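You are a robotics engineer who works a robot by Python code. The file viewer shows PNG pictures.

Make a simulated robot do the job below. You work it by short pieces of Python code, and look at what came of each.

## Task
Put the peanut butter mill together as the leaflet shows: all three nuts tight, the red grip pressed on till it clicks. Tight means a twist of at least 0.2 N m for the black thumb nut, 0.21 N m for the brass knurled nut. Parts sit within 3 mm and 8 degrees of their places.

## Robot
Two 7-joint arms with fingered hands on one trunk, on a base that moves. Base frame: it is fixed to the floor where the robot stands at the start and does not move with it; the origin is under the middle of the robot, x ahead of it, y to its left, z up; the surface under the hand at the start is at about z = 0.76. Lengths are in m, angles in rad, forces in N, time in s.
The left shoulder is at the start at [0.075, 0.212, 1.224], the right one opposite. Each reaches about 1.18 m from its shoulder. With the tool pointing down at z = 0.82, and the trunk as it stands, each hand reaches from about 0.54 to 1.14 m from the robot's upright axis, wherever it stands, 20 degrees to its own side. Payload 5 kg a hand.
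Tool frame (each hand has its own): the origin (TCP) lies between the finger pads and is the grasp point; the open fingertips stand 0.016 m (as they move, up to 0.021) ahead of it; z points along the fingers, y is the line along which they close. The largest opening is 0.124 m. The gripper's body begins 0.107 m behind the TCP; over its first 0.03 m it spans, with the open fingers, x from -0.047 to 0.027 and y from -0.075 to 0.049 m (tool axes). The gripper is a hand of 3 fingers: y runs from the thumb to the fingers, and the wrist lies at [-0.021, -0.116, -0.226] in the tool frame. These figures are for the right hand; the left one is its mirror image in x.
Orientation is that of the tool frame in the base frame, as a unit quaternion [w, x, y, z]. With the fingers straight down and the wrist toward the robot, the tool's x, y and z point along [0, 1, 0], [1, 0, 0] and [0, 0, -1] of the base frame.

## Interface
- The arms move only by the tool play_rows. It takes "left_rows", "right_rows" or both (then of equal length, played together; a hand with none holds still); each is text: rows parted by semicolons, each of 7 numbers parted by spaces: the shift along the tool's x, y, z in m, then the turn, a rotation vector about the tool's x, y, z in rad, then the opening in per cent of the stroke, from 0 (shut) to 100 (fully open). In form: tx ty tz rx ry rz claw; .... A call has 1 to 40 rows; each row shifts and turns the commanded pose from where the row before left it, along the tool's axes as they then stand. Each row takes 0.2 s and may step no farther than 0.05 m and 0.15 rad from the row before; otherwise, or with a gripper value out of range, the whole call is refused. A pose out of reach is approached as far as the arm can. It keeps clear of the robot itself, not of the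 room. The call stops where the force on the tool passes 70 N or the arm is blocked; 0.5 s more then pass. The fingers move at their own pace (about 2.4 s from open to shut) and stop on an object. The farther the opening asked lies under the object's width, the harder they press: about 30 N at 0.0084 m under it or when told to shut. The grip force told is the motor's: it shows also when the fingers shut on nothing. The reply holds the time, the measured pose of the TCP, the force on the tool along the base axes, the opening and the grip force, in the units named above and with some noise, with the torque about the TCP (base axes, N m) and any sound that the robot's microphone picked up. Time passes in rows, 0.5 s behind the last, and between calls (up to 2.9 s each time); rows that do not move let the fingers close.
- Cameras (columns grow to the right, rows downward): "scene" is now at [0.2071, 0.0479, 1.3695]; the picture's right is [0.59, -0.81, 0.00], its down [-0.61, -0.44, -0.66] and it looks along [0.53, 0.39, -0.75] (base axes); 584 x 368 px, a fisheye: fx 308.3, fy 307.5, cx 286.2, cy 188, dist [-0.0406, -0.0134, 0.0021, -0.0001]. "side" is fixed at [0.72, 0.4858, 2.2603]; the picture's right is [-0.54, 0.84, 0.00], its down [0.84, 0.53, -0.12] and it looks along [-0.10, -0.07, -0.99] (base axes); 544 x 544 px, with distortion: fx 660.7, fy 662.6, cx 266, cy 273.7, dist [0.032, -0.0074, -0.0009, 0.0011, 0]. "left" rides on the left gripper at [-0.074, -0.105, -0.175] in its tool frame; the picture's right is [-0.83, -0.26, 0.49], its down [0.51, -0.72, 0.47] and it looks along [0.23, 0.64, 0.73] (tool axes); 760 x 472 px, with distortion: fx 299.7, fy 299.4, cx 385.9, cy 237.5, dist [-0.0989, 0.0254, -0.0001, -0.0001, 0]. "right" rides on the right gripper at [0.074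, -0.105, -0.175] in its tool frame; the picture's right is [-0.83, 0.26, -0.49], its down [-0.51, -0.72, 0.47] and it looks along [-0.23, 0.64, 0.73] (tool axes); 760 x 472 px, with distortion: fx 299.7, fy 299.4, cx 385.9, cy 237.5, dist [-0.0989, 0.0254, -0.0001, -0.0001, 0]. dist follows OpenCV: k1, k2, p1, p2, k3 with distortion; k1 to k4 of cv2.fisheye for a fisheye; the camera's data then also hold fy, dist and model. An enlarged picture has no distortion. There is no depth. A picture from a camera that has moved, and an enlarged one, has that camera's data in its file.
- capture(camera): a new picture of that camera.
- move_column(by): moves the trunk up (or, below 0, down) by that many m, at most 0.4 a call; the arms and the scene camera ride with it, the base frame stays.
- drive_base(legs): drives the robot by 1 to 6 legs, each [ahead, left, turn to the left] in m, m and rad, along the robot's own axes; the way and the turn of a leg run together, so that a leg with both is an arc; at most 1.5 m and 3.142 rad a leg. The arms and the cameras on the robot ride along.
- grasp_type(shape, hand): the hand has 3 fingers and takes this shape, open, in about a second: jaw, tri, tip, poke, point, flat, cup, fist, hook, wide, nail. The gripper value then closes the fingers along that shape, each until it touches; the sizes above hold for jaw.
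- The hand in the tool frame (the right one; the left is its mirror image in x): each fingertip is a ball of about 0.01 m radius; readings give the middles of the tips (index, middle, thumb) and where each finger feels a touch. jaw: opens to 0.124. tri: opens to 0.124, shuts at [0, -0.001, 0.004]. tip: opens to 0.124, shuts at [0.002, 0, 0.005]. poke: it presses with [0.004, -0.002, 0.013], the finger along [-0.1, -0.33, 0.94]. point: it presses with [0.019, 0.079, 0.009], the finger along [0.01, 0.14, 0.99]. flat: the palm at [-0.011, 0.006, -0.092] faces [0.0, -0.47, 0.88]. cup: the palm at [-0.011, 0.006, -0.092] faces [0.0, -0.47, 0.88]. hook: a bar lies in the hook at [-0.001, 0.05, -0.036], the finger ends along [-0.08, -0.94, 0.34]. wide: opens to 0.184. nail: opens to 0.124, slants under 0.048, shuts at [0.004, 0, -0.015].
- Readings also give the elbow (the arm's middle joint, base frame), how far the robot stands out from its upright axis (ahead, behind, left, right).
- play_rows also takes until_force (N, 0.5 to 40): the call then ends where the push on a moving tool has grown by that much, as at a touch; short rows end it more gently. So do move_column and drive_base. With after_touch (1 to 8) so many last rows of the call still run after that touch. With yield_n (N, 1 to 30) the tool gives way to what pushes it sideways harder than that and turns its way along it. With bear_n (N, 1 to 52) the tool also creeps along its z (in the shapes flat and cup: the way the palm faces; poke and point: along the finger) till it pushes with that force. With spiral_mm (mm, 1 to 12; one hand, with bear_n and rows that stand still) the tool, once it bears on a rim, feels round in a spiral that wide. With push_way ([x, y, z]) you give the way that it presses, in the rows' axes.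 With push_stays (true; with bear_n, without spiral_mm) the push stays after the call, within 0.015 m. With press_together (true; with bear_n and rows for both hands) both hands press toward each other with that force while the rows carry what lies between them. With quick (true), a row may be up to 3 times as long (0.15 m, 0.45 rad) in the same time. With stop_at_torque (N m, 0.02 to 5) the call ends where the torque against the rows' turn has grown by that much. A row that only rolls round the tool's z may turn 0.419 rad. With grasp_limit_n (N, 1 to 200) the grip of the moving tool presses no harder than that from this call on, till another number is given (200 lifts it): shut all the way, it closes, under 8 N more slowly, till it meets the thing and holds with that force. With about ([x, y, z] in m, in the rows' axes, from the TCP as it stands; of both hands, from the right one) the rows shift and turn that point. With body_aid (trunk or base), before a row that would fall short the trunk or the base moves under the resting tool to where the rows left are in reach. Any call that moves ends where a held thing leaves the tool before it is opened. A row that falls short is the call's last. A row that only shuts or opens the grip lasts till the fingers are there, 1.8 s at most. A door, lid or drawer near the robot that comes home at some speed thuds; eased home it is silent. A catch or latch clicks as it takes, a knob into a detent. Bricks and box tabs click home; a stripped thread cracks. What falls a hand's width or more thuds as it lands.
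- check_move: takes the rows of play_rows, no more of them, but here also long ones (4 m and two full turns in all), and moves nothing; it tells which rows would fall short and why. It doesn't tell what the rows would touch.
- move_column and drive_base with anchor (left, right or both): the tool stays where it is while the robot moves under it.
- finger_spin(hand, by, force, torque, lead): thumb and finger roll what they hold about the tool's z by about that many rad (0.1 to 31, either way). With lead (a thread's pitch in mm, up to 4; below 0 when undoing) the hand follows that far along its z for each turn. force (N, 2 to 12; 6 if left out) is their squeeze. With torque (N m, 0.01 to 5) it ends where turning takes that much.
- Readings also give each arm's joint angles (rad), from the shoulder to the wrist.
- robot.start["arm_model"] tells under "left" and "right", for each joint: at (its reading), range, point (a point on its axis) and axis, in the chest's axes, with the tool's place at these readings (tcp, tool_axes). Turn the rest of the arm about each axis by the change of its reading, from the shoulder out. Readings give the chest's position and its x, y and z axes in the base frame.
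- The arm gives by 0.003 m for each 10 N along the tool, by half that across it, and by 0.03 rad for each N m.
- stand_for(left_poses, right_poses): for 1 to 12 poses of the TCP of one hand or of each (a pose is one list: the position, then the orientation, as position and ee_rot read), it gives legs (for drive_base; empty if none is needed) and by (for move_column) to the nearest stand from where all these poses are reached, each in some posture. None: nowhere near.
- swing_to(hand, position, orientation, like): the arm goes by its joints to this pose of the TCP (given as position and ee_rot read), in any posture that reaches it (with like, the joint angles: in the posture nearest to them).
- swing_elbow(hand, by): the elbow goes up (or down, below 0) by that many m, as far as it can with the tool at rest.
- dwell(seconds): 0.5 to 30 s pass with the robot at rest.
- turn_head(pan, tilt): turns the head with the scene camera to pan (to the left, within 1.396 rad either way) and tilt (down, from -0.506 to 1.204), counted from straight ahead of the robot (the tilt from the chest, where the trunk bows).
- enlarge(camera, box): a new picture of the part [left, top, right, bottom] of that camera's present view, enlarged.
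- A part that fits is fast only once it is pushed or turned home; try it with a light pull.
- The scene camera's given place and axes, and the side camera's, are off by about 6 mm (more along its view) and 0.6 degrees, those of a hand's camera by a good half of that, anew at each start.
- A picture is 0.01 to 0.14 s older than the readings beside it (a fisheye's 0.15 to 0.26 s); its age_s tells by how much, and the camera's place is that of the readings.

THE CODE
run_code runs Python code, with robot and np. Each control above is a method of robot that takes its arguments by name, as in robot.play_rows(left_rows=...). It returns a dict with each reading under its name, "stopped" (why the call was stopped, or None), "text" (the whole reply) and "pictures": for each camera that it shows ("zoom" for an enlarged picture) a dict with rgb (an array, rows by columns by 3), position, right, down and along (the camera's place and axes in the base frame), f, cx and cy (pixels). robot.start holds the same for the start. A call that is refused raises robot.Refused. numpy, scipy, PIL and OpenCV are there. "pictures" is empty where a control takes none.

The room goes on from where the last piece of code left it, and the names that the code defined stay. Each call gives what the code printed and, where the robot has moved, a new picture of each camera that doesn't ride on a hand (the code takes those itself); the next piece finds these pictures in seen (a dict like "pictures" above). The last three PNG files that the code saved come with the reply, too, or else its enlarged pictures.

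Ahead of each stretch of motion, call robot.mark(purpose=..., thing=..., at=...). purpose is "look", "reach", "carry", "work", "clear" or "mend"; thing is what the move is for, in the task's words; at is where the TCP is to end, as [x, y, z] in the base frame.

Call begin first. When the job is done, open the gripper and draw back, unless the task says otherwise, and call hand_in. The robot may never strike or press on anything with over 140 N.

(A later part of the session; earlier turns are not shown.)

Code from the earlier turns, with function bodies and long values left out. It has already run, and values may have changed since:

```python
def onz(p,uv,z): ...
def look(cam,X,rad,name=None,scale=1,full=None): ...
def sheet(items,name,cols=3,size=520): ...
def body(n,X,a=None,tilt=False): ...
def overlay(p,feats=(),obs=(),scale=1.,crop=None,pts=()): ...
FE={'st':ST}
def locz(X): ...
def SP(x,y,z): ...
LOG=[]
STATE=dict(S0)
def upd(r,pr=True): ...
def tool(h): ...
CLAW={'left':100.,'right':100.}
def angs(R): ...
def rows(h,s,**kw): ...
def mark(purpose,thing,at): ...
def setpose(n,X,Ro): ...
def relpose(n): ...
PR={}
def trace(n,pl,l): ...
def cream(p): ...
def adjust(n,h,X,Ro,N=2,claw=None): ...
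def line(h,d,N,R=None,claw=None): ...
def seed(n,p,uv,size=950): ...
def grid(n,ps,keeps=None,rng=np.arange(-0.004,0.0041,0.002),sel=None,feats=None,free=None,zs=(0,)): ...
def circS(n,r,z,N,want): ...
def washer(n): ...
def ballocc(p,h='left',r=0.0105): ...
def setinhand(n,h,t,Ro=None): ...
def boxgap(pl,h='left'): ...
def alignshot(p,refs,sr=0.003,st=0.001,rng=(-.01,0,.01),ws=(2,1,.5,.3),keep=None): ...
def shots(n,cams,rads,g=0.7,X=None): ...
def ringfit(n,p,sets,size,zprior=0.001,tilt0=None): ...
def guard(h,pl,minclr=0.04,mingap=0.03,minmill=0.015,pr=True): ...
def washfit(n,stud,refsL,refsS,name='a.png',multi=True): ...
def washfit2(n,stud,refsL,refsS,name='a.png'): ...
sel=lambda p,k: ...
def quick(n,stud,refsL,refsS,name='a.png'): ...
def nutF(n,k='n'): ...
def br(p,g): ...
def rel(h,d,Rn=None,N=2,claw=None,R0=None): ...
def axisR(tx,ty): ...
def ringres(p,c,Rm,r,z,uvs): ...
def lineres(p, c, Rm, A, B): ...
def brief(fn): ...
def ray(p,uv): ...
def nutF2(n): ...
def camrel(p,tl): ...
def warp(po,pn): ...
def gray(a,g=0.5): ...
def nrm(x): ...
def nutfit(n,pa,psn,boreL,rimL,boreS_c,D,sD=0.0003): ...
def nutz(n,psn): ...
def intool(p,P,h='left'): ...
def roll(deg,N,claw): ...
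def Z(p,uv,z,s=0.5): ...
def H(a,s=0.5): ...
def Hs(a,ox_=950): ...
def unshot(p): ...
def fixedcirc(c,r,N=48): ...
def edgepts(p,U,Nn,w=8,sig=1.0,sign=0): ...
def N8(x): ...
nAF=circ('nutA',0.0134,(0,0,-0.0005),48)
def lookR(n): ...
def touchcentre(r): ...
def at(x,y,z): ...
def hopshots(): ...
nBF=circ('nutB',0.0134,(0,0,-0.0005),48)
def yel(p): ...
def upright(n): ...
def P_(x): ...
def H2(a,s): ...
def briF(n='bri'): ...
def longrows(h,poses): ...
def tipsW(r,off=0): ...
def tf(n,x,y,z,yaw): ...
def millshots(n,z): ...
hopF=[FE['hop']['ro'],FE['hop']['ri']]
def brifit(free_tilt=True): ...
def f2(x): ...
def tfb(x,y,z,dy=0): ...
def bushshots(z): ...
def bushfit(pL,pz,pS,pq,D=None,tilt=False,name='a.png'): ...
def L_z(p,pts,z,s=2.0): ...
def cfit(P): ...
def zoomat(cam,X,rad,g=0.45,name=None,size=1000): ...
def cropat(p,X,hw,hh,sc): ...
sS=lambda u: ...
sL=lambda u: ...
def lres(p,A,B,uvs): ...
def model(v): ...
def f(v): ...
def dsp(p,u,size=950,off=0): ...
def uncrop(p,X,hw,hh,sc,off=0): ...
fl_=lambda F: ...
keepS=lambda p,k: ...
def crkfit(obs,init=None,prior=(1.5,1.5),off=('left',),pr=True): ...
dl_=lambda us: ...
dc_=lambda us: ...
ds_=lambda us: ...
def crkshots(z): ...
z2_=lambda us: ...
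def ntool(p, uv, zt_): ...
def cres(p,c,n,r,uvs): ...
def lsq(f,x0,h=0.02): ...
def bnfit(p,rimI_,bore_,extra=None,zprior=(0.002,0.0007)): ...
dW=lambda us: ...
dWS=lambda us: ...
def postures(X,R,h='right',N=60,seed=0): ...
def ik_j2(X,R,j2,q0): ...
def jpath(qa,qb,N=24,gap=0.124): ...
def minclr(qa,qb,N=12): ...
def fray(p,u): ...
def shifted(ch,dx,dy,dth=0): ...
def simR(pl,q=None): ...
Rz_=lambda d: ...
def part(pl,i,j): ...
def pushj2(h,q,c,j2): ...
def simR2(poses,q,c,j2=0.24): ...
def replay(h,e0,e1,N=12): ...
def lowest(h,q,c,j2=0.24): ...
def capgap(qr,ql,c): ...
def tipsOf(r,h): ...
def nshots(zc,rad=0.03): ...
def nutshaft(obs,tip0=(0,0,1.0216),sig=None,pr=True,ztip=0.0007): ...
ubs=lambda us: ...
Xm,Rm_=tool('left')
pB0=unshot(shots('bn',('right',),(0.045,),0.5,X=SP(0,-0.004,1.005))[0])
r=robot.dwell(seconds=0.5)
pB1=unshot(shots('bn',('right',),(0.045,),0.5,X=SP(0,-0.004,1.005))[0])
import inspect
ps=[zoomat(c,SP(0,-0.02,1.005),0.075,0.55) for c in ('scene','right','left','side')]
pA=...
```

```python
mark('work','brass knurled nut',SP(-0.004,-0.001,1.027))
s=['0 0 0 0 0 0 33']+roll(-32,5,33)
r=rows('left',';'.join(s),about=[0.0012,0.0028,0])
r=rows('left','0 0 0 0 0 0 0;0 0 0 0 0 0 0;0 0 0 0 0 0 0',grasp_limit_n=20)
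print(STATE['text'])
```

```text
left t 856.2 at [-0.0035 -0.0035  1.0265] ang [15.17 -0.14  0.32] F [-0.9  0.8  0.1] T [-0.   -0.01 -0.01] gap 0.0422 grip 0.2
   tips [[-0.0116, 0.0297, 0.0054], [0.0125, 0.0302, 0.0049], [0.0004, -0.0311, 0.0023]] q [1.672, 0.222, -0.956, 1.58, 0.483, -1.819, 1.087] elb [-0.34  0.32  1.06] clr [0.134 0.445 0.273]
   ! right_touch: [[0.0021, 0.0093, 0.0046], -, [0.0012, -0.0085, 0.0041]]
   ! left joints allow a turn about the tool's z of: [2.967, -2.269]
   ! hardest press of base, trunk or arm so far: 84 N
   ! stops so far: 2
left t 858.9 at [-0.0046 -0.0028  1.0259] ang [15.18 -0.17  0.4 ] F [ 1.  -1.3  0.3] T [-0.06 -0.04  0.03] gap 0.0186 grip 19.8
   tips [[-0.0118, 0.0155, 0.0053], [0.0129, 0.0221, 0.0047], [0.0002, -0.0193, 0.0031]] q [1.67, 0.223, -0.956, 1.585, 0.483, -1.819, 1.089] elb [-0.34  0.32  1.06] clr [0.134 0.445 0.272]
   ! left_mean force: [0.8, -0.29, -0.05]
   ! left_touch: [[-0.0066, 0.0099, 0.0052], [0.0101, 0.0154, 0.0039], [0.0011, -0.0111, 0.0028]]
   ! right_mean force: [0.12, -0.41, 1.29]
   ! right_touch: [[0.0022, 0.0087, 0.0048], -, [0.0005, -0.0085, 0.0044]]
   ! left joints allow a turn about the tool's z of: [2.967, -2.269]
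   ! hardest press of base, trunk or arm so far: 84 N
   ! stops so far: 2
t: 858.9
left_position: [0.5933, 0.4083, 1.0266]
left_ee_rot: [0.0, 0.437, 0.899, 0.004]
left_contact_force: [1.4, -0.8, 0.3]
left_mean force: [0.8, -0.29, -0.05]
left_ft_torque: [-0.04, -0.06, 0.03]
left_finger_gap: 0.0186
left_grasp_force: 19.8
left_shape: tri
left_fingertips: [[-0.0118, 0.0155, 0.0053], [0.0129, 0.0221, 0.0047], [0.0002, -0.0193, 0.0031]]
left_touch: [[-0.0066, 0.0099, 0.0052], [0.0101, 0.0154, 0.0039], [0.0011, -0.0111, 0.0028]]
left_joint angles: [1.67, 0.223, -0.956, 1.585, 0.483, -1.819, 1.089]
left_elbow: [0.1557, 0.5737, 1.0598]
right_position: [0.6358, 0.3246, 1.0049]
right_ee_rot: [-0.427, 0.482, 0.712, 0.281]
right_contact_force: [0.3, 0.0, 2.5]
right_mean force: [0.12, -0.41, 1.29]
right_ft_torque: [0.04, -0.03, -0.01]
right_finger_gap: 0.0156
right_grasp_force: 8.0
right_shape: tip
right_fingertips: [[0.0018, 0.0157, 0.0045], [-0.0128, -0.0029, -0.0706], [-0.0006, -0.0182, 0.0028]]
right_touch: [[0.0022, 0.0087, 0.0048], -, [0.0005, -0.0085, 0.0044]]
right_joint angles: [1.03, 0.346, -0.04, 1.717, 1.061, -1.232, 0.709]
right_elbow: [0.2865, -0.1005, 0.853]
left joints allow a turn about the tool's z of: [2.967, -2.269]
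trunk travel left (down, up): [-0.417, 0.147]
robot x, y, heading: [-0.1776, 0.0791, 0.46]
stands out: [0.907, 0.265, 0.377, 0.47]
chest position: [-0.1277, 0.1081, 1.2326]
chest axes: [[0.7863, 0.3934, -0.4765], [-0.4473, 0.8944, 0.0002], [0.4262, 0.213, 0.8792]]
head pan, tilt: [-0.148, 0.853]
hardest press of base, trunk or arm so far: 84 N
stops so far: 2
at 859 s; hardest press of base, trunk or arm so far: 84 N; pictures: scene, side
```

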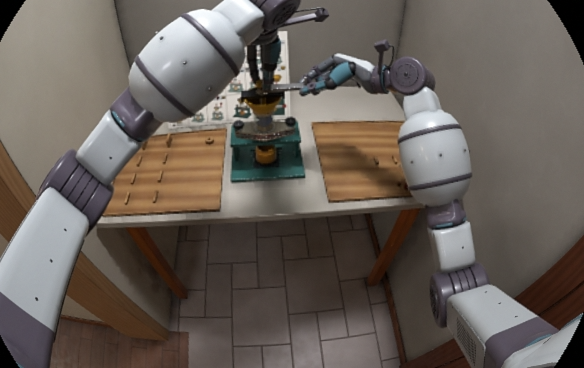

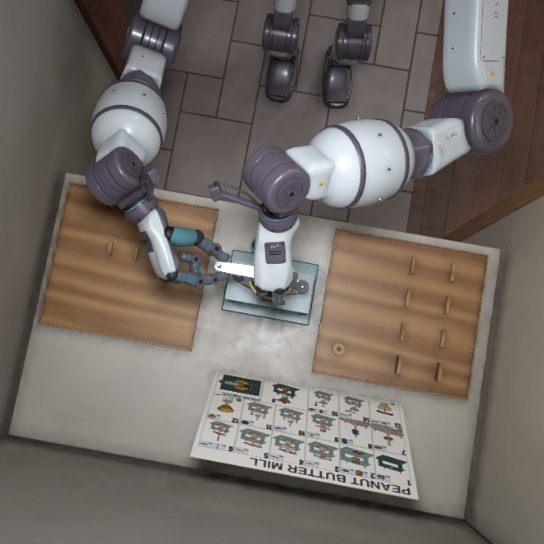

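```python
pB=[zoomat('scene',SP(0,0,0.975),0.035,0.5), zoomat('right',SP(0,0,1.015),0.03,0.5)]
def circ3(T):
    T=np.array(T)[:,:2]; A=2*(T[1:]-T[0]); b=(T[1:]**2).sum(1)-(T[0]**2).sum(); c=np.linalg.solve(A,b); return c,np.linalg.norm(T[0]-c)
print(circ3(STATE['left_touch']),circ3(STATE['left_fingertips']))
c=circ3(STATE['left_fingertips'])[0]
r=rows('left',';'.join(roll(32,13,0)),about=[0.0022,0.0028,0],stop_at_torque=0.27)
r=upd(robot.dwell(seconds=0.5),False); print(r['left_ft_torque'],r['left_mean force'],r['right_mean force'],r['right_ft_torque'])
pC=[zoomat('scene',SP(0,0,0.975),0.035,0.5), zoomat('right',SP(0,0,1.015),0.03,0.5)]
sheet(pB+pC,'s.png',2,700)
```

```text
(array([0.0052, 0.0023]), np.float64(0.014001060036225439)) (array([0.0051, 0.0019]), np.float64(0.021706695079503777))
left t 862.7 at [-0.005  -0.0008  1.0275] ang [-16.69  -0.48   0.37] F [ 1.4 -3.3 -0.1] T [-0.03 -0.03  0.21] gap 0.0165 grip 19.9
   tips [[-0.0115, 0.0157, 0.0055], [0.0127, 0.021, 0.0048], [-0.001, -0.0179, 0.0026]] q [1.656, 0.319, -0.916, 1.609, 0.74, -1.538, 0.599] elb [-0.36  0.36  1.05] clr [0.093 0.509 0.277]
   ! left_touch: [[-0.0072, 0.012, 0.0053], [0.0093, 0.0162, 0.0046], [-0.0002, -0.0101, 0.0033]]
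   ! right_touch: [[0.0022, 0.0083, 0.0049], -, [0.0009, -0.01, 0.0033]]
   ! left joints allow a turn about the tool's z of: [2.443, -2.793]
   ! hardest press of base, trunk or arm so far: 84 N
   ! stops so far: 2
[0.0, -0.04, 0.18] [3.1, -2.38, 0.15] [-2.55, 0.17, 2.04] [0.01, -0.02, 0.02]
at 863 s; hardest press of base, trunk or arm so far: 84 N; pictures: scene, side, s.png
```

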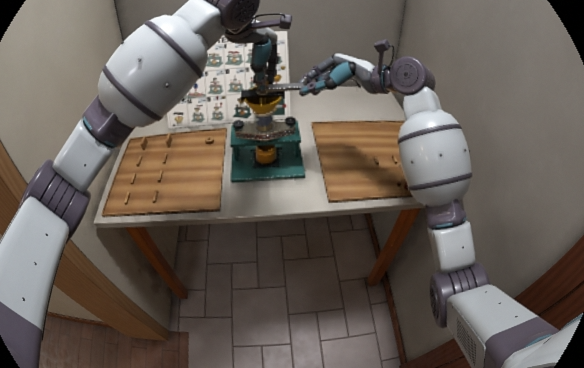

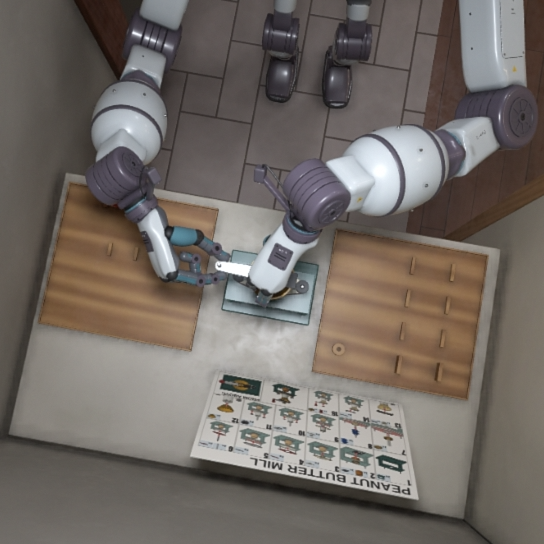

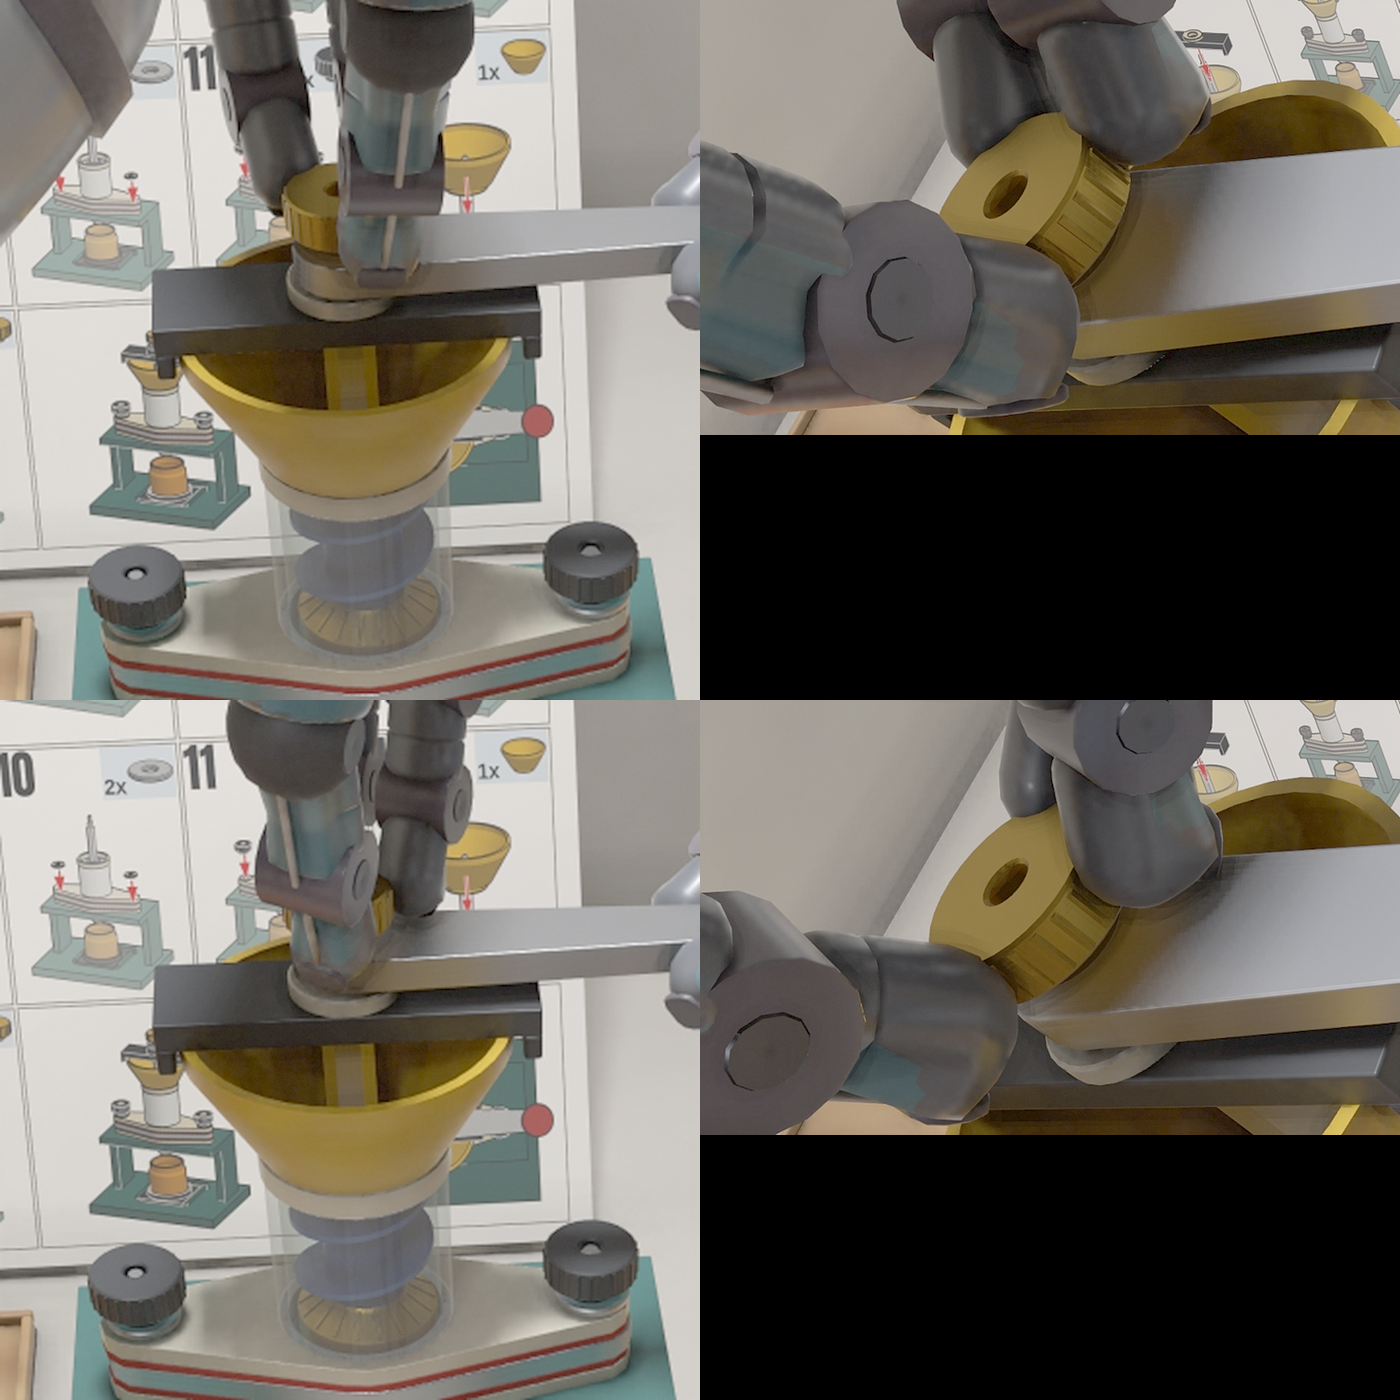

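```python
mark('work','brass knurled nut',SP(-0.004,-0.001,1.027))
s=['0 0 0 0 0 0 33']+roll(-32,5,33)
r=rows('left',';'.join(s),about=[0.0022,0.0028,0])
r=rows('left','0 0 0 0 0 0 0;0 0 0 0 0 0 0;0 0 0 0 0 0 0',grasp_limit_n=22)
pB=[zoomat('scene',SP(0,0,0.975),0.035,0.5), zoomat('right',SP(0,0,1.015),0.03,0.5)]
print(circ3(STATE['left_touch']),circ3(STATE['left_fingertips']))
r=rows('left',';'.join(roll(32,13,0)),about=[0.0026,0.0028,0],stop_at_torque=0.28)
r=upd(robot.dwell(seconds=0.5),False); print(r['left_ft_torque'],r['left_mean force'],r['right_mean force'],r['right_ft_torque'])
pC=[zoomat('scene',SP(0,0,0.975),0.035,0.5), zoomat('right',SP(0,0,1.015),0.03,0.5)]
sheet(pB+pC,'s.png',2,700)
```

```text
left t 866.3 at [-0.0039 -0.0043  1.0271] ang [15.06 -0.03  0.23] F [0.1 0.1 0.1] T [ 0.02 -0.01 -0.01] gap 0.0416 grip 0.0
   tips [[-0.0118, 0.0302, 0.0047], [0.0115, 0.0315, 0.0047], [0.0001, -0.0319, 0.0031]] q [1.67, 0.223, -0.955, 1.583, 0.485, -1.817, 1.086] elb [-0.34  0.32  1.06] clr [0.135 0.445 0.271]
   ! right_touch: [[0.0031, 0.0087, 0.0065], -, [0.0005, -0.0097, 0.0036]]
   ! left joints allow a turn about the tool's z of: [2.967, -2.094]
   ! hardest press of base, trunk or arm so far: 84 N
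   ! stops so far: 2
left t 868.1 at [-0.0028 -0.0028  1.0266] ang [15.16 -0.04  0.38] F [ 0.6 -1.  -0.7] T [-0.01 -0.04  0.01] gap 0.0198 grip 15.7
   tips [[-0.0132, 0.0149, 0.0054], [0.014, 0.021, 0.0037], [-0.0001, -0.0206, 0.0027]] q [1.67, 0.223, -0.955, 1.583, 0.483, -1.815, 1.086] elb [-0.34  0.32  1.06] clr [0.135 0.445 0.271]
   ! left_mean force: [0.5, -0.13, 0.2]
   ! left_touch: [[-0.007, 0.0096, 0.0049], [0.0104, 0.0138, 0.0042], [0.0004, -0.0115, 0.0027]]
   ! right_mean force: [0.2, -0.83, 0.96]
   ! right_touch: [[0.0022, 0.0079, 0.0054], -, [0.0006, -0.0104, 0.0034]]
   ! left joints allow a turn about the tool's z of: [2.967, -2.094]
   ! hardest press of base, trunk or arm so far: 84 N
   ! stops so far: 2
(array([0.0041, 0.0017]), np.float64(0.013671225002241936)) (array([0.0042, 0.0011]), np.float64(0.022157682488263365))
left t 872.3 at [-0.004  -0.0021  1.0263] ang [-16.58  -0.4    0.27] F [ 2.2 -3.7 -0.3] T [-0.   -0.01  0.26] gap 0.0171 grip 21.6
   tips [[-0.0119, 0.0115, 0.0053], [0.0125, 0.0219, 0.0045], [-0.0016, -0.0173, 0.0021]] q [1.656, 0.318, -0.916, 1.606, 0.74, -1.538, 0.6] elb [-0.36  0.36  1.05] clr [0.093 0.509 0.277]
   ! left_touch: [[-0.006, 0.0082, 0.0047], [0.0104, 0.0164, 0.0043], [0.001, -0.0099, 0.0024]]
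   ! right_touch: [[0.002, 0.0083, 0.0046], -, [0.0017, -0.0112, 0.0039]]
   ! left joints allow a turn about the tool's z of: [2.269, -2.793]
   ! hardest press of base, trunk or arm so far: 84 N
   ! stops so far: 2
[0.03, -0.02, 0.23] [2.99, -2.67, 0.27] [-3.11, 0.85, 2.3] [0.02, 0.02, 0.01]
at 873 s; hardest press of base, trunk or arm so far: 84 N; pictures: scene, side, s.png
```

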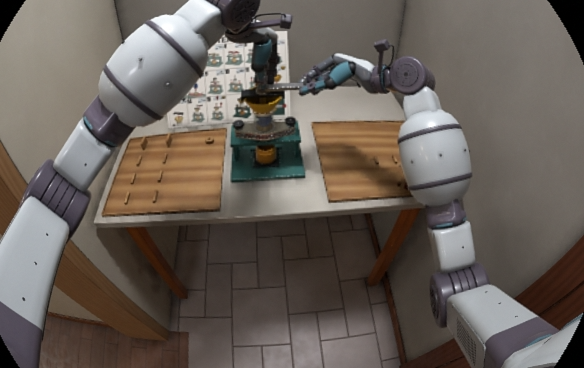

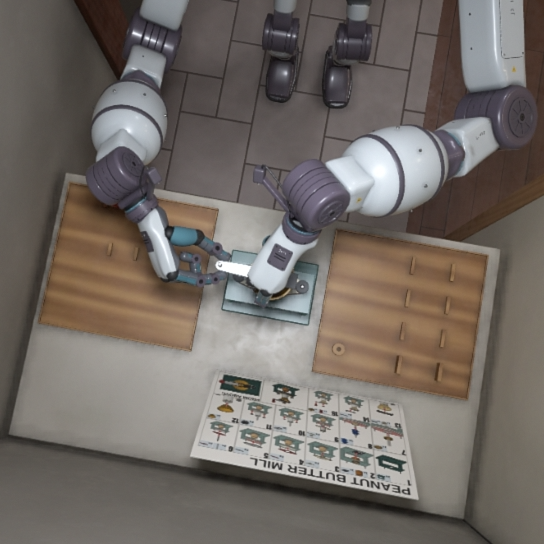

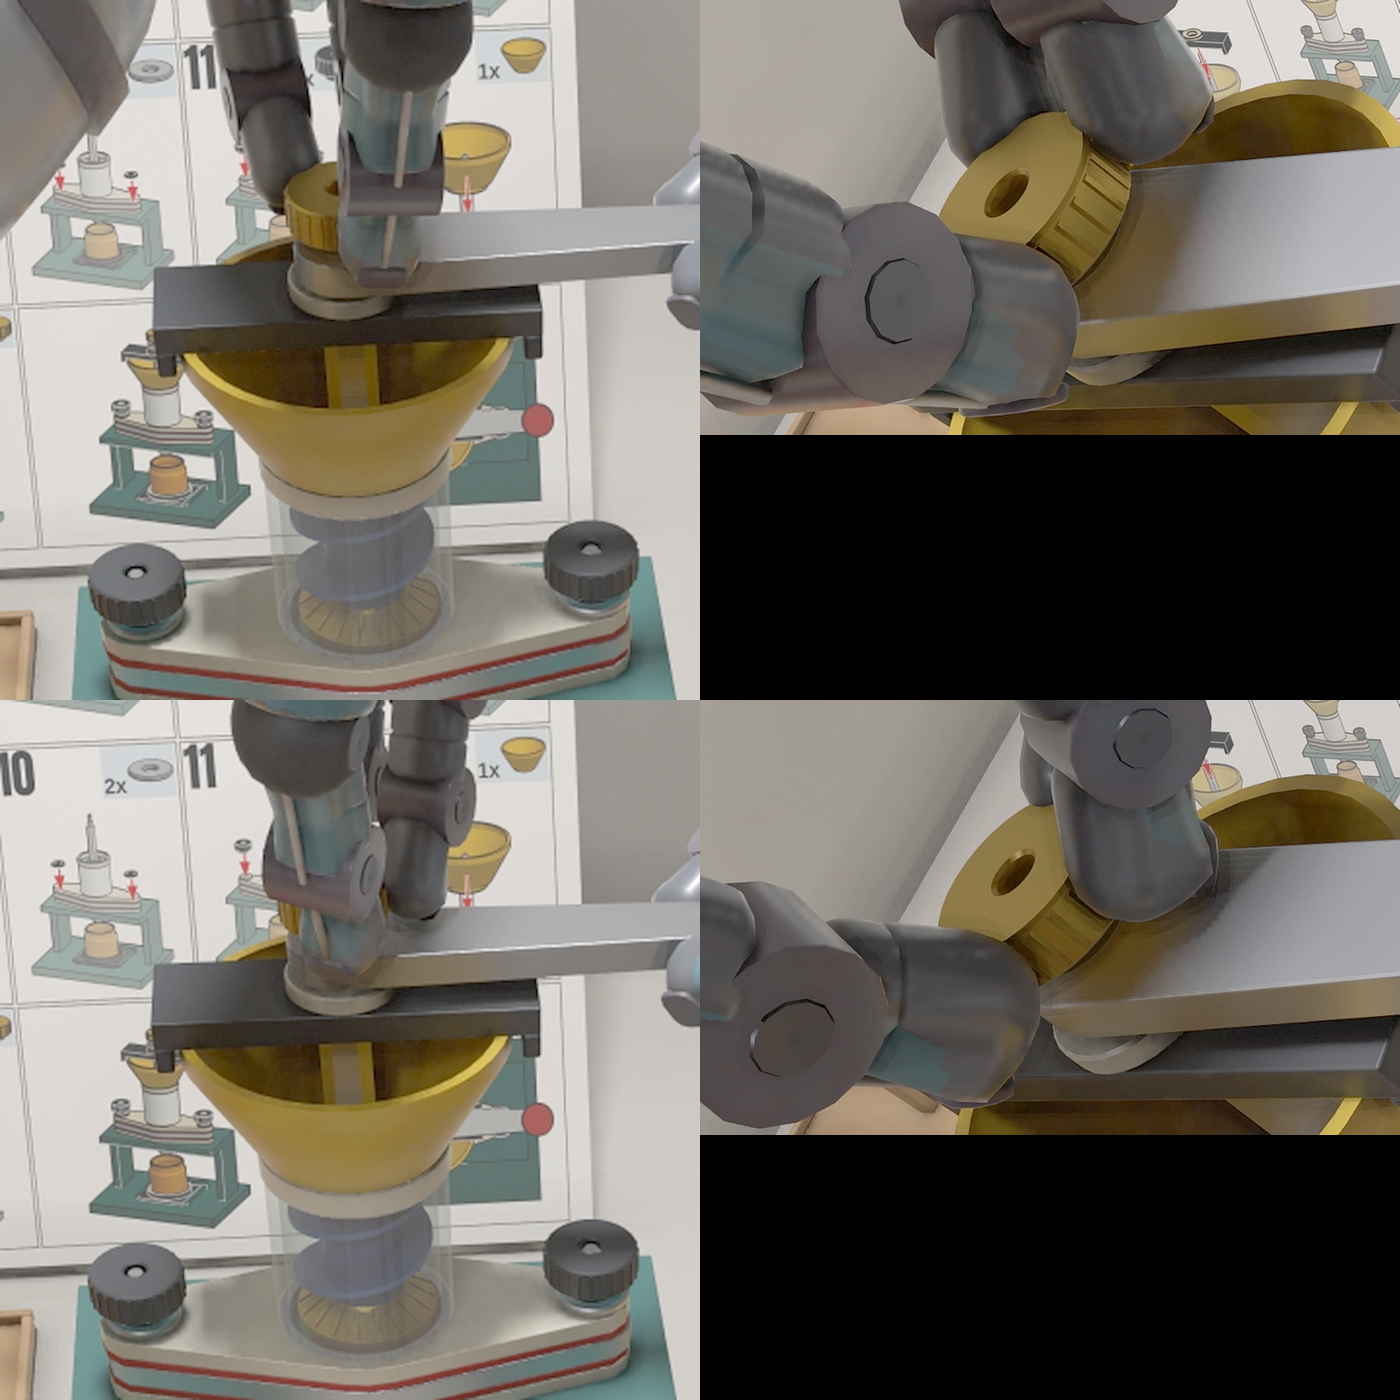

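```python
mark('work','brass knurled nut',SP(-0.003,0.0,1.027))
s=['0 0 0 0 0 0 33']+['0.0004 0 0 0 0 %.5f 33'%(np.radians(-32)/5)]*5
r=rows('left',';'.join(s),about=[0.0026,0.0028,0])
r=rows('left','0 0 0 0 0 0 0;0 0 0 0 0 0 0;0 0 0 0 0 0 0;0 0 0 0 0 0 0',grasp_limit_n=25)
pB=[zoomat('scene',SP(0,0,0.975),0.035,0.5), zoomat('right',SP(0,0,1.015),0.03,0.5)]
print(circ3(STATE['left_touch']),circ3(STATE['left_fingertips']))
c=circ3(STATE['left_fingertips'])[0]; c=np.clip(c,-0.004,0.004); print(c)
r=rows('left',';'.join(roll(32,13,0)),about=[float(c[0]),0.002,0],stop_at_torque=0.29)
r=upd(robot.dwell(seconds=0.5),False); print(r['left_ft_torque'],r['left_mean force'],r['right_mean force'],r['right_ft_torque'])
pC=[zoomat('scene',SP(0,0,0.975),0.035,0.5), zoomat('right',SP(0,0,1.015),0.03,0.5)]
sheet(pB+pC,'s.png',2,700)
```

```text
left t 876.0 at [-0.0039 -0.0007  1.0257] ang [15.32 -0.1   0.27] F [-0.6  0.4  0.5] T [ 0.07  0.   -0.01] gap 0.0432 grip 0.1
   tips [[-0.0129, 0.0305, 0.0039], [0.0133, 0.0301, 0.0047], [0.0004, -0.032, 0.0022]] q [1.674, 0.225, -0.955, 1.583, 0.487, -1.819, 1.087] elb [-0.34  0.32  1.06] clr [0.134 0.446 0.272]
   ! right_touch: [[0.0019, 0.0097, 0.005], -, [0.0, -0.0105, 0.0042]]
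   ! left joints allow a turn about the tool's z of: [2.967, -2.269]
   ! hardest press of base, trunk or arm so far: 84 N
   ! stops so far: 2
left t 878.2 at [-0.0031 -0.0017  1.0268] ang [15.01 -0.19  0.21] F [-0.6 -1.7  0.3] T [ 0.03 -0.   -0.02] gap 0.0207 grip 17.6
   tips [[-0.0129, 0.0167, 0.0054], [0.0124, 0.0197, 0.0045], [0.0002, -0.0201, 0.0024]] q [1.674, 0.227, -0.956, 1.583, 0.487, -1.817, 1.086] elb [-0.34  0.32  1.06] clr [0.132 0.447 0.272]
   ! left_mean force: [0.15, -0.08, -0.06]
   ! left_touch: [[-0.0068, 0.012, 0.0049], [0.0091, 0.0146, 0.0046], [0.0, -0.0115, 0.0026]]
   ! right_mean force: [0.59, -0.61, 0.54]
   ! right_touch: [[0.0019, 0.0091, 0.0056], -, [0.0009, -0.01, 0.0041]]
   ! left joints allow a turn about the tool's z of: [2.967, -2.269]
   ! hardest press of base, trunk or arm so far: 84 N
   ! stops so far: 2
(array([0.003 , 0.0021]), np.float64(0.013919861778418714)) (array([0.0018, 0.0012]), np.float64(0.021347090667865564))
[0.0018 0.0012]
left t 882.7 at [-0.0012 -0.0011  1.0256] ang [-14.85  -0.29   0.16] F [ 1.8 -1.3 -0.2] T [ 0.   -0.02  0.29] gap 0.0188 grip 24.6
   tips [[-0.0128, 0.016, 0.004], [0.0127, 0.0204, 0.0048], [-0.001, -0.0185, 0.0031]] q [1.66, 0.314, -0.918, 1.604, 0.728, -1.55, 0.625] elb [-0.36  0.36  1.05] clr [0.095 0.506 0.276]
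   ! left_touch: [[-0.0071, 0.0113, 0.0033], [0.0091, 0.0157, 0.0039], [0.0012, -0.0108, 0.0028]]
   ! right_touch: [[0.0016, 0.0085, 0.0055], -, [0.0009, -0.0103, 0.0028]]
   ! left joints allow a turn about the tool's z of: [2.443, -2.793]
   ! hardest press of base, trunk or arm so far: 84 N
   ! stops so far: 2
   ! stopped in row 13 (left hand): the torque grew by the amount asked; the commanded pose is now the measured one
[0.09, 0.01, 0.3] [2.06, 0.05, 0.21] [-2.44, -0.39, 0.65] [-0.01, 0.01, -0.02]
at 883 s; hardest press of base, trunk or arm so far: 84 N; pictures: scene, side, s.png
```

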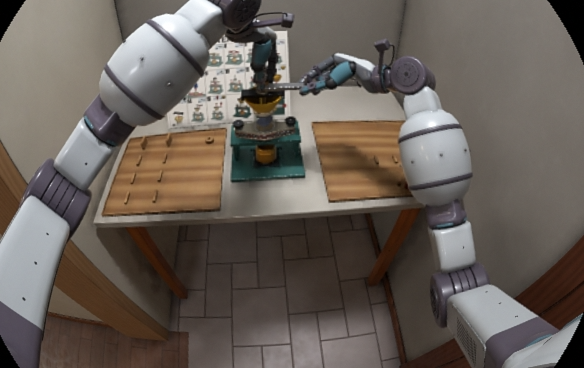

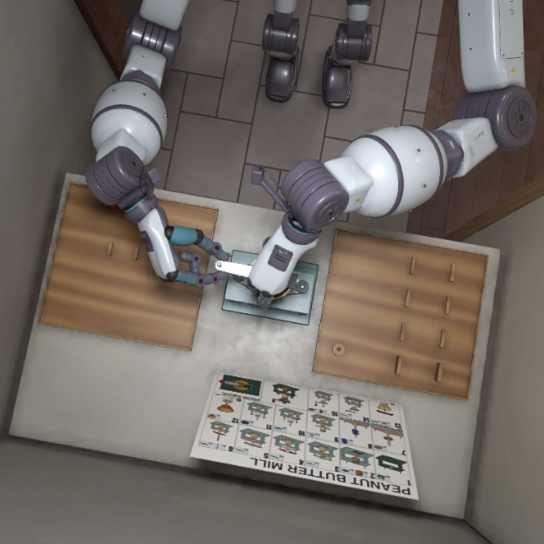

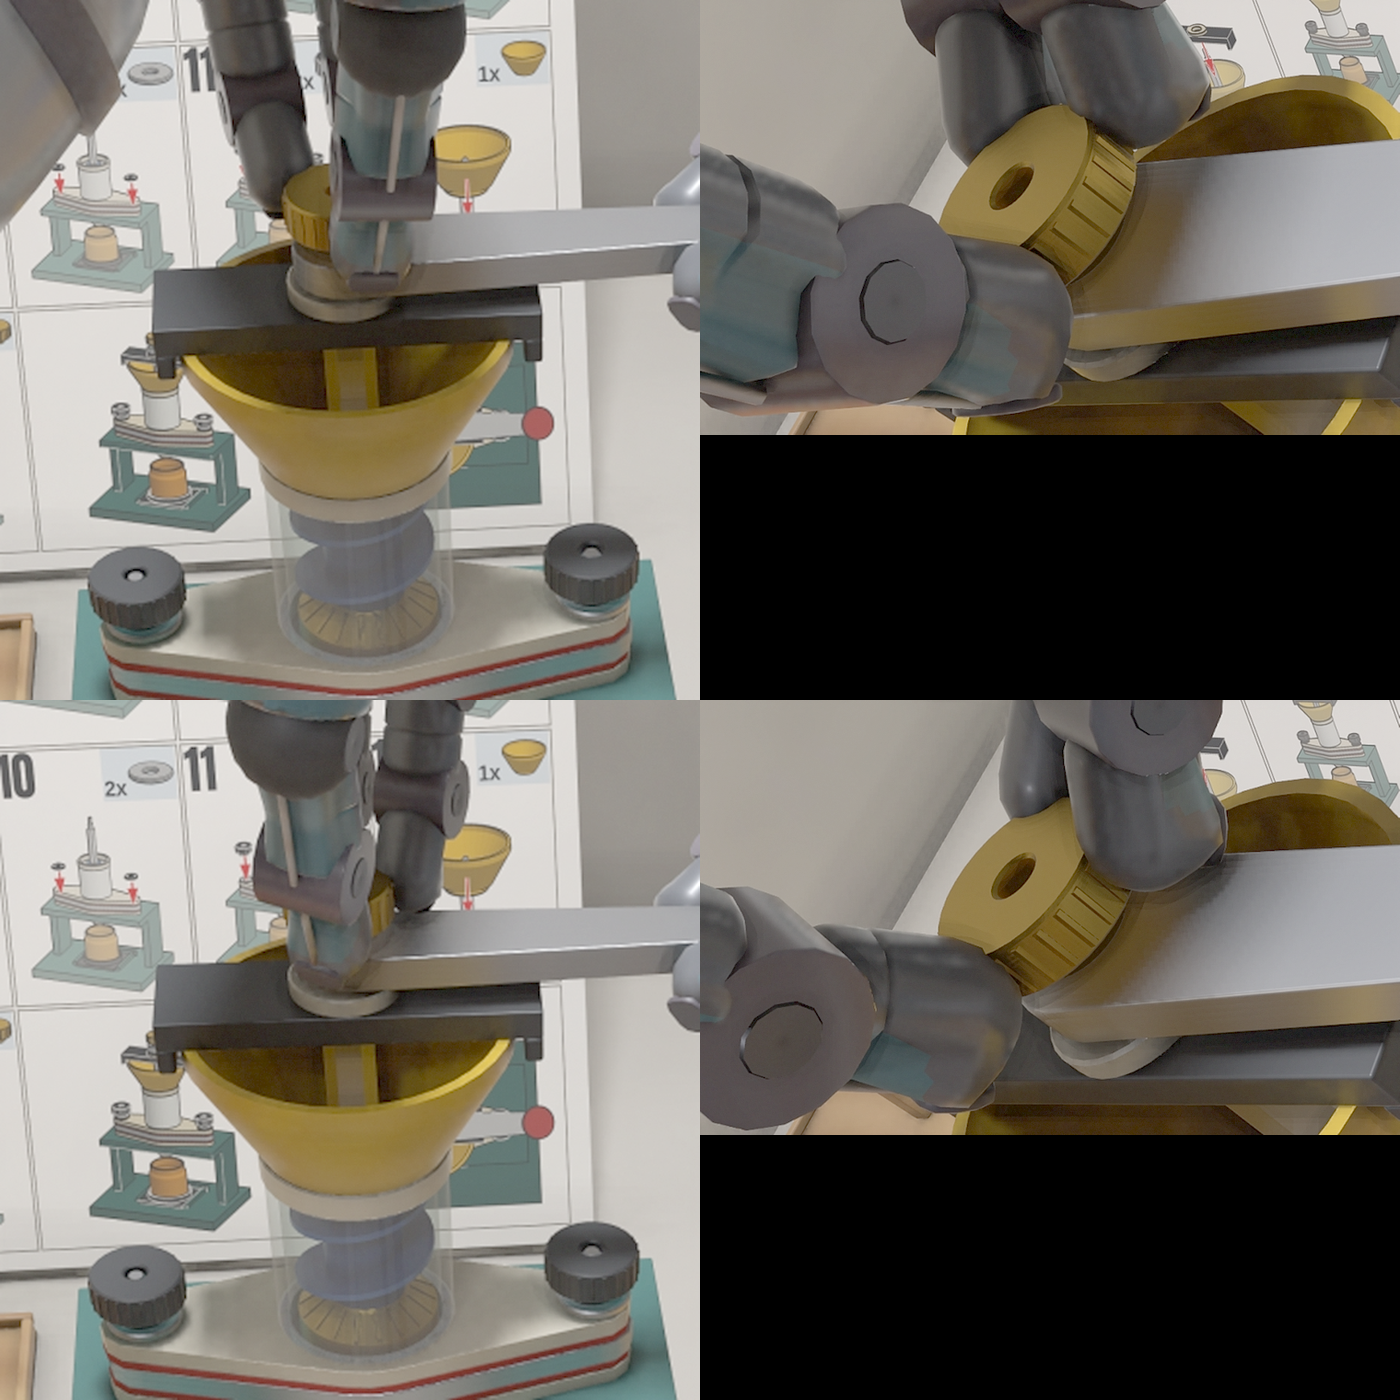

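```python
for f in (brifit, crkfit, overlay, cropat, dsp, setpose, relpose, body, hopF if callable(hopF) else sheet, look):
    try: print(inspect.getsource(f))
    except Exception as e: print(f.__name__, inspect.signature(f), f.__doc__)
print(type(hopF), type(FE['bri']), FE.keys())
relpose('bri')
p1=zoomat('scene',SP(0,0,0.99),0.06,0.45); p2=zoomat('side',SP(0,0,0.99),0.06,0.5)
sheet([p1,p2],'s.png',2,950)
```

```text
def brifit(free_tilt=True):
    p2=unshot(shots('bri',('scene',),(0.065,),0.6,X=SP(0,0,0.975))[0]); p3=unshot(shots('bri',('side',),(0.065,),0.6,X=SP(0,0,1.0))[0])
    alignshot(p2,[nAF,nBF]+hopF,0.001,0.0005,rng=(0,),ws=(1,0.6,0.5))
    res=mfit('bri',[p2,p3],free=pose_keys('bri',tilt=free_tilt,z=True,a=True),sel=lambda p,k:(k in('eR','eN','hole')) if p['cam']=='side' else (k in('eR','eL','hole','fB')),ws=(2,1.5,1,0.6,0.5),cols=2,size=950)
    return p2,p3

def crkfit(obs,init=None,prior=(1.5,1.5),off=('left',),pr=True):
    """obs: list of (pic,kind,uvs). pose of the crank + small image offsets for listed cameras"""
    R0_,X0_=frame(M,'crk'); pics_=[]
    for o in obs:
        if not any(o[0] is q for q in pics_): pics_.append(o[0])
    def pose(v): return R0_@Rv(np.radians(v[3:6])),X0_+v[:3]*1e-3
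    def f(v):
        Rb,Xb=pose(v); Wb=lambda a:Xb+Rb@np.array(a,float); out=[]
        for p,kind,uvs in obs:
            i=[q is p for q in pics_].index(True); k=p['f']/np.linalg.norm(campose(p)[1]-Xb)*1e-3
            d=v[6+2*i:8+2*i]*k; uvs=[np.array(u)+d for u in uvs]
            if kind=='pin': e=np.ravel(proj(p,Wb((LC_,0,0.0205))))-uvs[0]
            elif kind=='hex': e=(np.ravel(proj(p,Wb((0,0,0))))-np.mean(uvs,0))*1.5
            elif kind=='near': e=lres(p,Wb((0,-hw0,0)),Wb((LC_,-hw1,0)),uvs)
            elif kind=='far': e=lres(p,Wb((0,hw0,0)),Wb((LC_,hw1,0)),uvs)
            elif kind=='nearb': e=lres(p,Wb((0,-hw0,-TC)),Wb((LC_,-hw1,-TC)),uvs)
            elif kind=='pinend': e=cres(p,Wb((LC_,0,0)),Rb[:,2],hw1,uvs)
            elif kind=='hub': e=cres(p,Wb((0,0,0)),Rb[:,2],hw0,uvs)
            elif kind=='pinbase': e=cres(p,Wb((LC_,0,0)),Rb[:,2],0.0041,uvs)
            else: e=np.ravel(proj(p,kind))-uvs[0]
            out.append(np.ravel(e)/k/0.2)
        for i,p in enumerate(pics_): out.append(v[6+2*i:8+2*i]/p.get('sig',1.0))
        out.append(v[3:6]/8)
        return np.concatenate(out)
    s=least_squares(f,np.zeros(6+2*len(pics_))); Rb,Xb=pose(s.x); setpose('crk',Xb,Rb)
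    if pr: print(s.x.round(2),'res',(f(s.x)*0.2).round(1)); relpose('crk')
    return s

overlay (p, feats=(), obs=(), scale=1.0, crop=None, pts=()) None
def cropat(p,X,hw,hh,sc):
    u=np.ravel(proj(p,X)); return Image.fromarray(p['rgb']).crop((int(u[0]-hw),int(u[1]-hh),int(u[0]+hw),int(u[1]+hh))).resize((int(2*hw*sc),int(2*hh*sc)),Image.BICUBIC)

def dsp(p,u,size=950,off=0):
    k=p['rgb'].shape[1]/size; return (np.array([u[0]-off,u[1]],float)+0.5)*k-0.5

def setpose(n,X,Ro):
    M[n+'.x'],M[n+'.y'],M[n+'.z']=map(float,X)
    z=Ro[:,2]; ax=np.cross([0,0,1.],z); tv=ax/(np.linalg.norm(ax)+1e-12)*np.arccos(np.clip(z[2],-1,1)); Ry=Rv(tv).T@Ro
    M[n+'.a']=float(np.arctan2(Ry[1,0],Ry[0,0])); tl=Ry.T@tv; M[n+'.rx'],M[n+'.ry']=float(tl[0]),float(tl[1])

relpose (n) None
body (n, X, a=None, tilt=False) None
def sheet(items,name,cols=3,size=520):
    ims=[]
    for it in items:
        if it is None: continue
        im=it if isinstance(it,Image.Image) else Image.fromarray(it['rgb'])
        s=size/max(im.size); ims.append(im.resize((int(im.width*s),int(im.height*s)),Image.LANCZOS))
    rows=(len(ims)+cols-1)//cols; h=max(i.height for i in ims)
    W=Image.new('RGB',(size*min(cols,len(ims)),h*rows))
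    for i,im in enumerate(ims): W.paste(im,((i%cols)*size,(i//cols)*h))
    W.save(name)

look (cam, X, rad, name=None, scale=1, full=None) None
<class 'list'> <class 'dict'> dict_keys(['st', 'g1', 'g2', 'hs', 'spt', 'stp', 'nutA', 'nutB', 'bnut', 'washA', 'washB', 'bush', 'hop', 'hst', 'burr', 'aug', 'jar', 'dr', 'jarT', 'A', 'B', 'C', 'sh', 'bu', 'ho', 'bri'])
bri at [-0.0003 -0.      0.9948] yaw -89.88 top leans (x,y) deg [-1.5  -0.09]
at 883 s; hardest press of base, trunk or arm so far: 84 N; pictures: s.png
```

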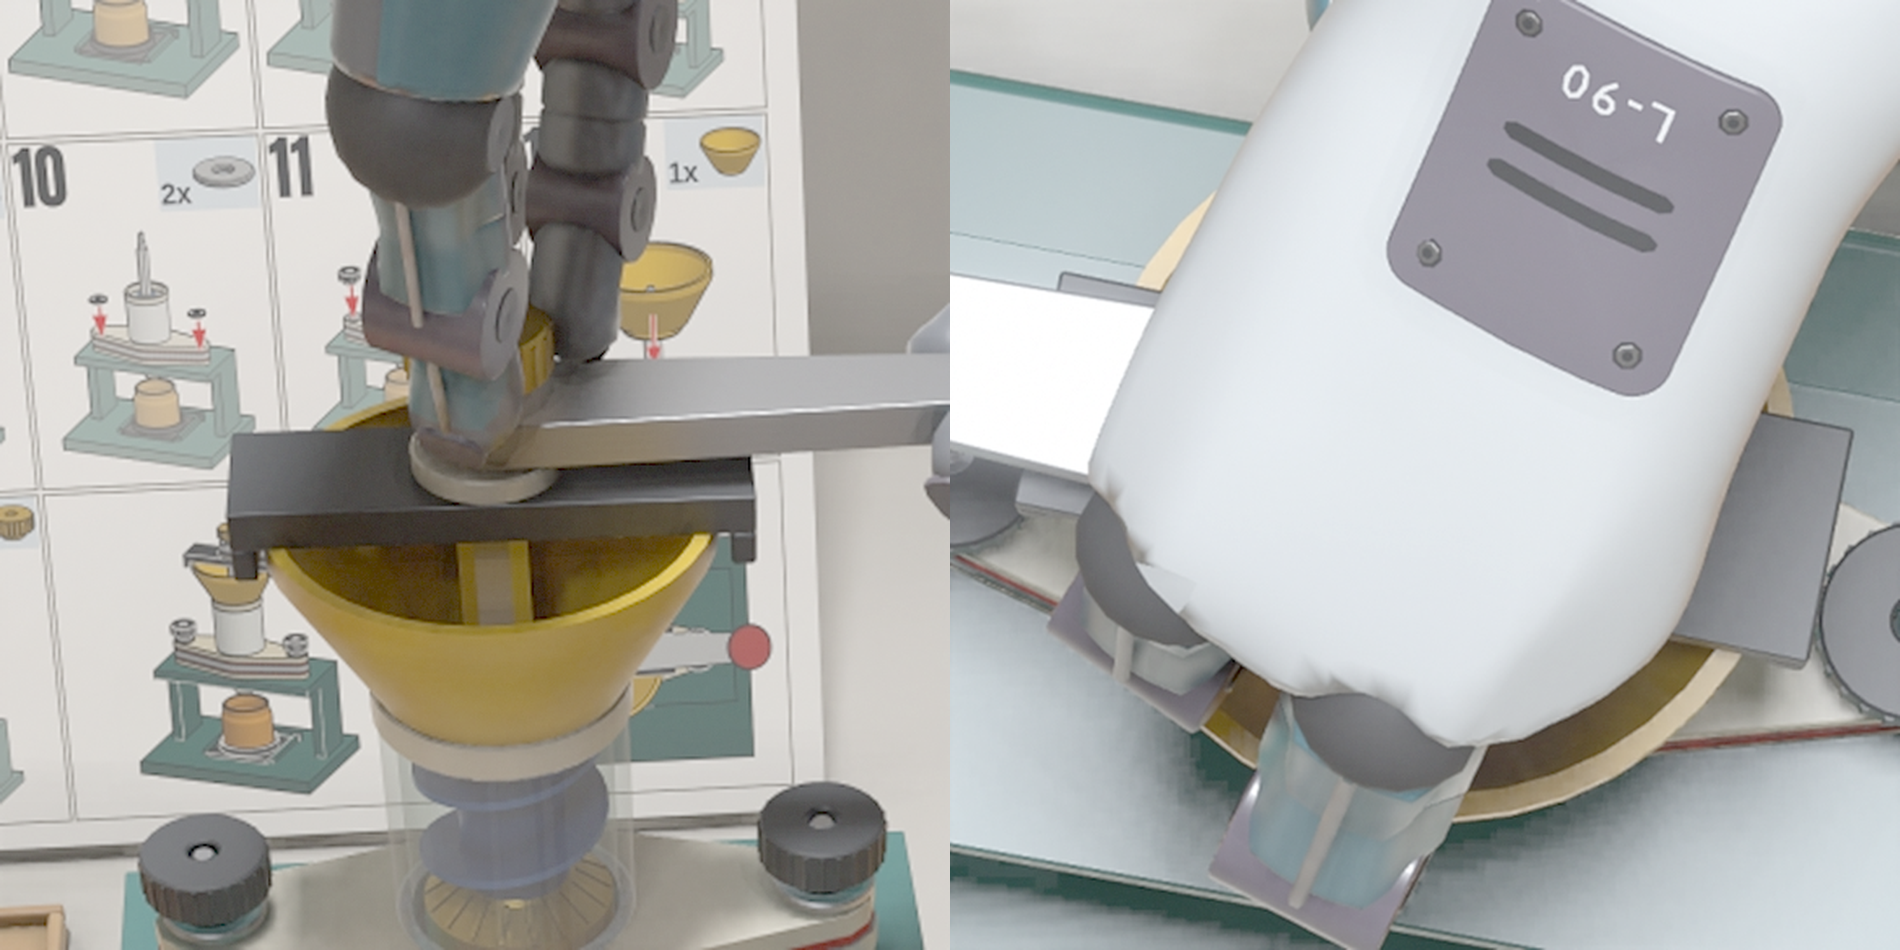

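```python
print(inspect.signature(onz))
cs=[locz(onz(p2,dsp(p2,u,950,950),0.9948)) for u in [(1853,430),(1806,666),(1060,273),(1016,503)]]
cs=np.array(cs); print(cs)
d=(cs[2]+cs[3]-cs[0]-cs[1])/2; print(np.degrees(np.arctan2(d[1],d[0])),np.linalg.norm(d),cs.mean(0))
cs=[locz(onz(p1,dsp(p1,u,950,0),0.9948)) for u in [(229,517),(233,435),(755,497)]]
cs=np.array(cs); print(cs); d=cs[2]-cs[0]; print(np.degrees(np.arctan2(d[1],d[0])),np.linalg.norm(d))
im1=overlay(p1,hopF+[nAF,nBF]+list(FE['bri'].values()) if isinstance(FE['bri'],dict) else hopF+[nAF,nBF]+FE['bri'])
sheet([im1],'s.png',1,1100)
```

```text
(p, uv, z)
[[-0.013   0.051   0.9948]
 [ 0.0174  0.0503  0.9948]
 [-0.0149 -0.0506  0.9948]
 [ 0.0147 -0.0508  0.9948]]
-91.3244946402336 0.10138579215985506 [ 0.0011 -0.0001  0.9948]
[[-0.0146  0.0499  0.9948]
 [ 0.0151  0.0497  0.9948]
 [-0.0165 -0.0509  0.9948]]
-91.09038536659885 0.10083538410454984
at 883 s; hardest press of base, trunk or arm so far: 84 N; pictures: s.png
```

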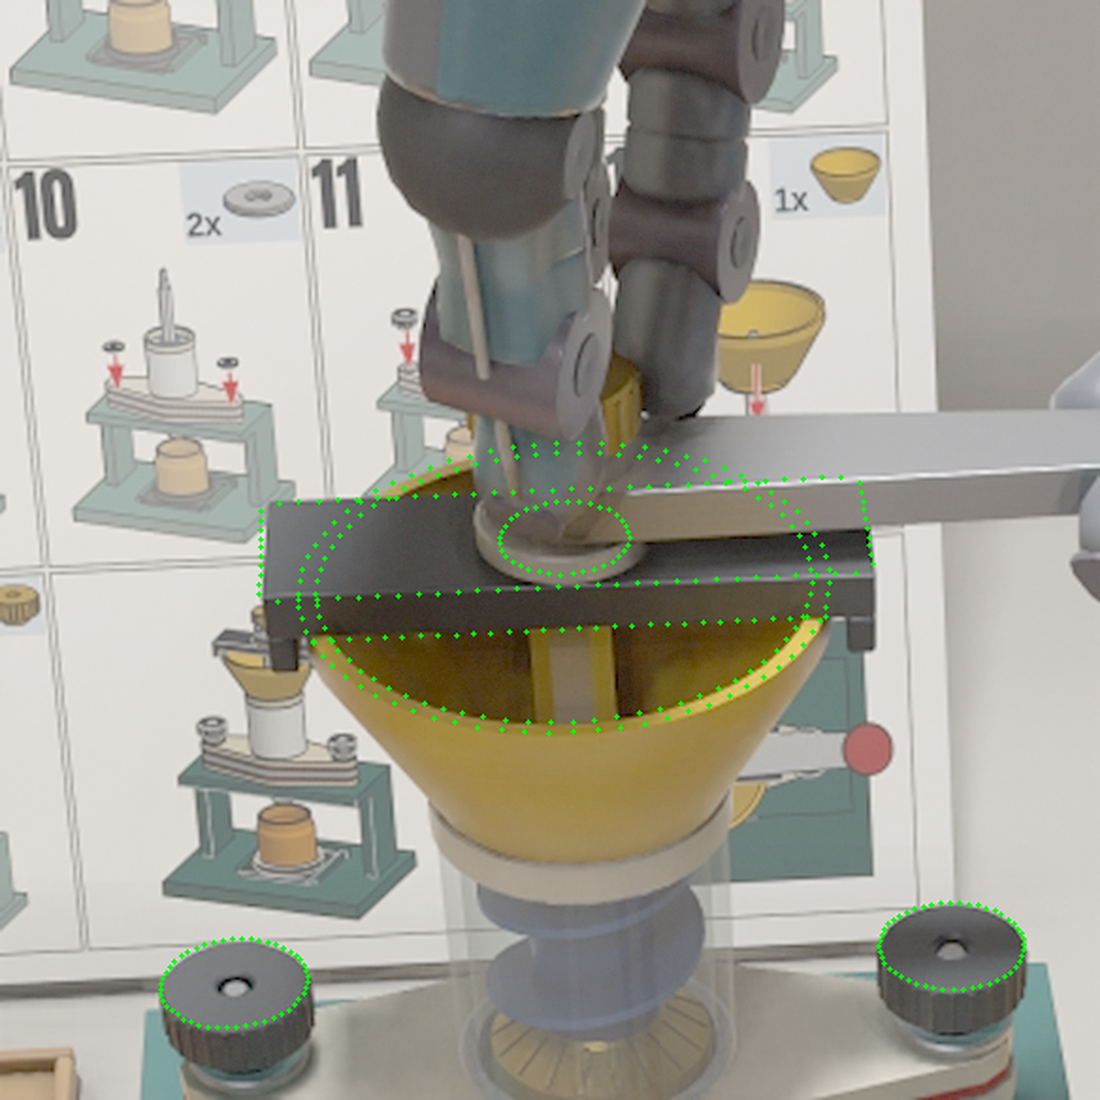

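```python
print(type(PR['grip']), len(PR['grip']))
G=[P_(q) if not isinstance(q,dict) or 'rgb' not in q else q for q in PR['grip']] if isinstance(PR['grip'],(list,tuple)) else None
print([ (g['cam'], g['rgb'].shape) for g in G])
now=[zoomat(c,SP(-0.127,-0.377,0.79),0.06,0.6) for c in ('scene','side')]
sheet(G+now,'s.png',3,620)
```

```text
<class 'dict'> 13
Traceback (most recent call last):
  File "code444", line 3, in <module>
    print([ (g['cam'], g['rgb'].shape) for g in G])
                                                ^
TypeError: 'NoneType' object is not iterable
at 883 s; hardest press of base, trunk or arm so far: 84 N; pictures: none, as the robot has not moved
```

```python
print(PR.keys()); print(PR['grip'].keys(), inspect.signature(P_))
g=PR['grip']
now=[zoomat(c,SP(-0.127,-0.377,0.79),0.06,0.6) for c in ('scene','side')]
try: now.append(zoomat('left',SP(-0.127,-0.377,0.79),0.06,0.6))
except Exception as e: print(e)
sheet([g]+now,'s.png',2,800)
```

```text
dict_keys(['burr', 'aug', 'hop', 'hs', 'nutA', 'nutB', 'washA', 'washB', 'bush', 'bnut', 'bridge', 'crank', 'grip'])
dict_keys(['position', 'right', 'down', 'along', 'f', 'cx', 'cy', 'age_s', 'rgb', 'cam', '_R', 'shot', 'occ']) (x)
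at 883 s; hardest press of base, trunk or arm so far: 84 N; pictures: s.png
```

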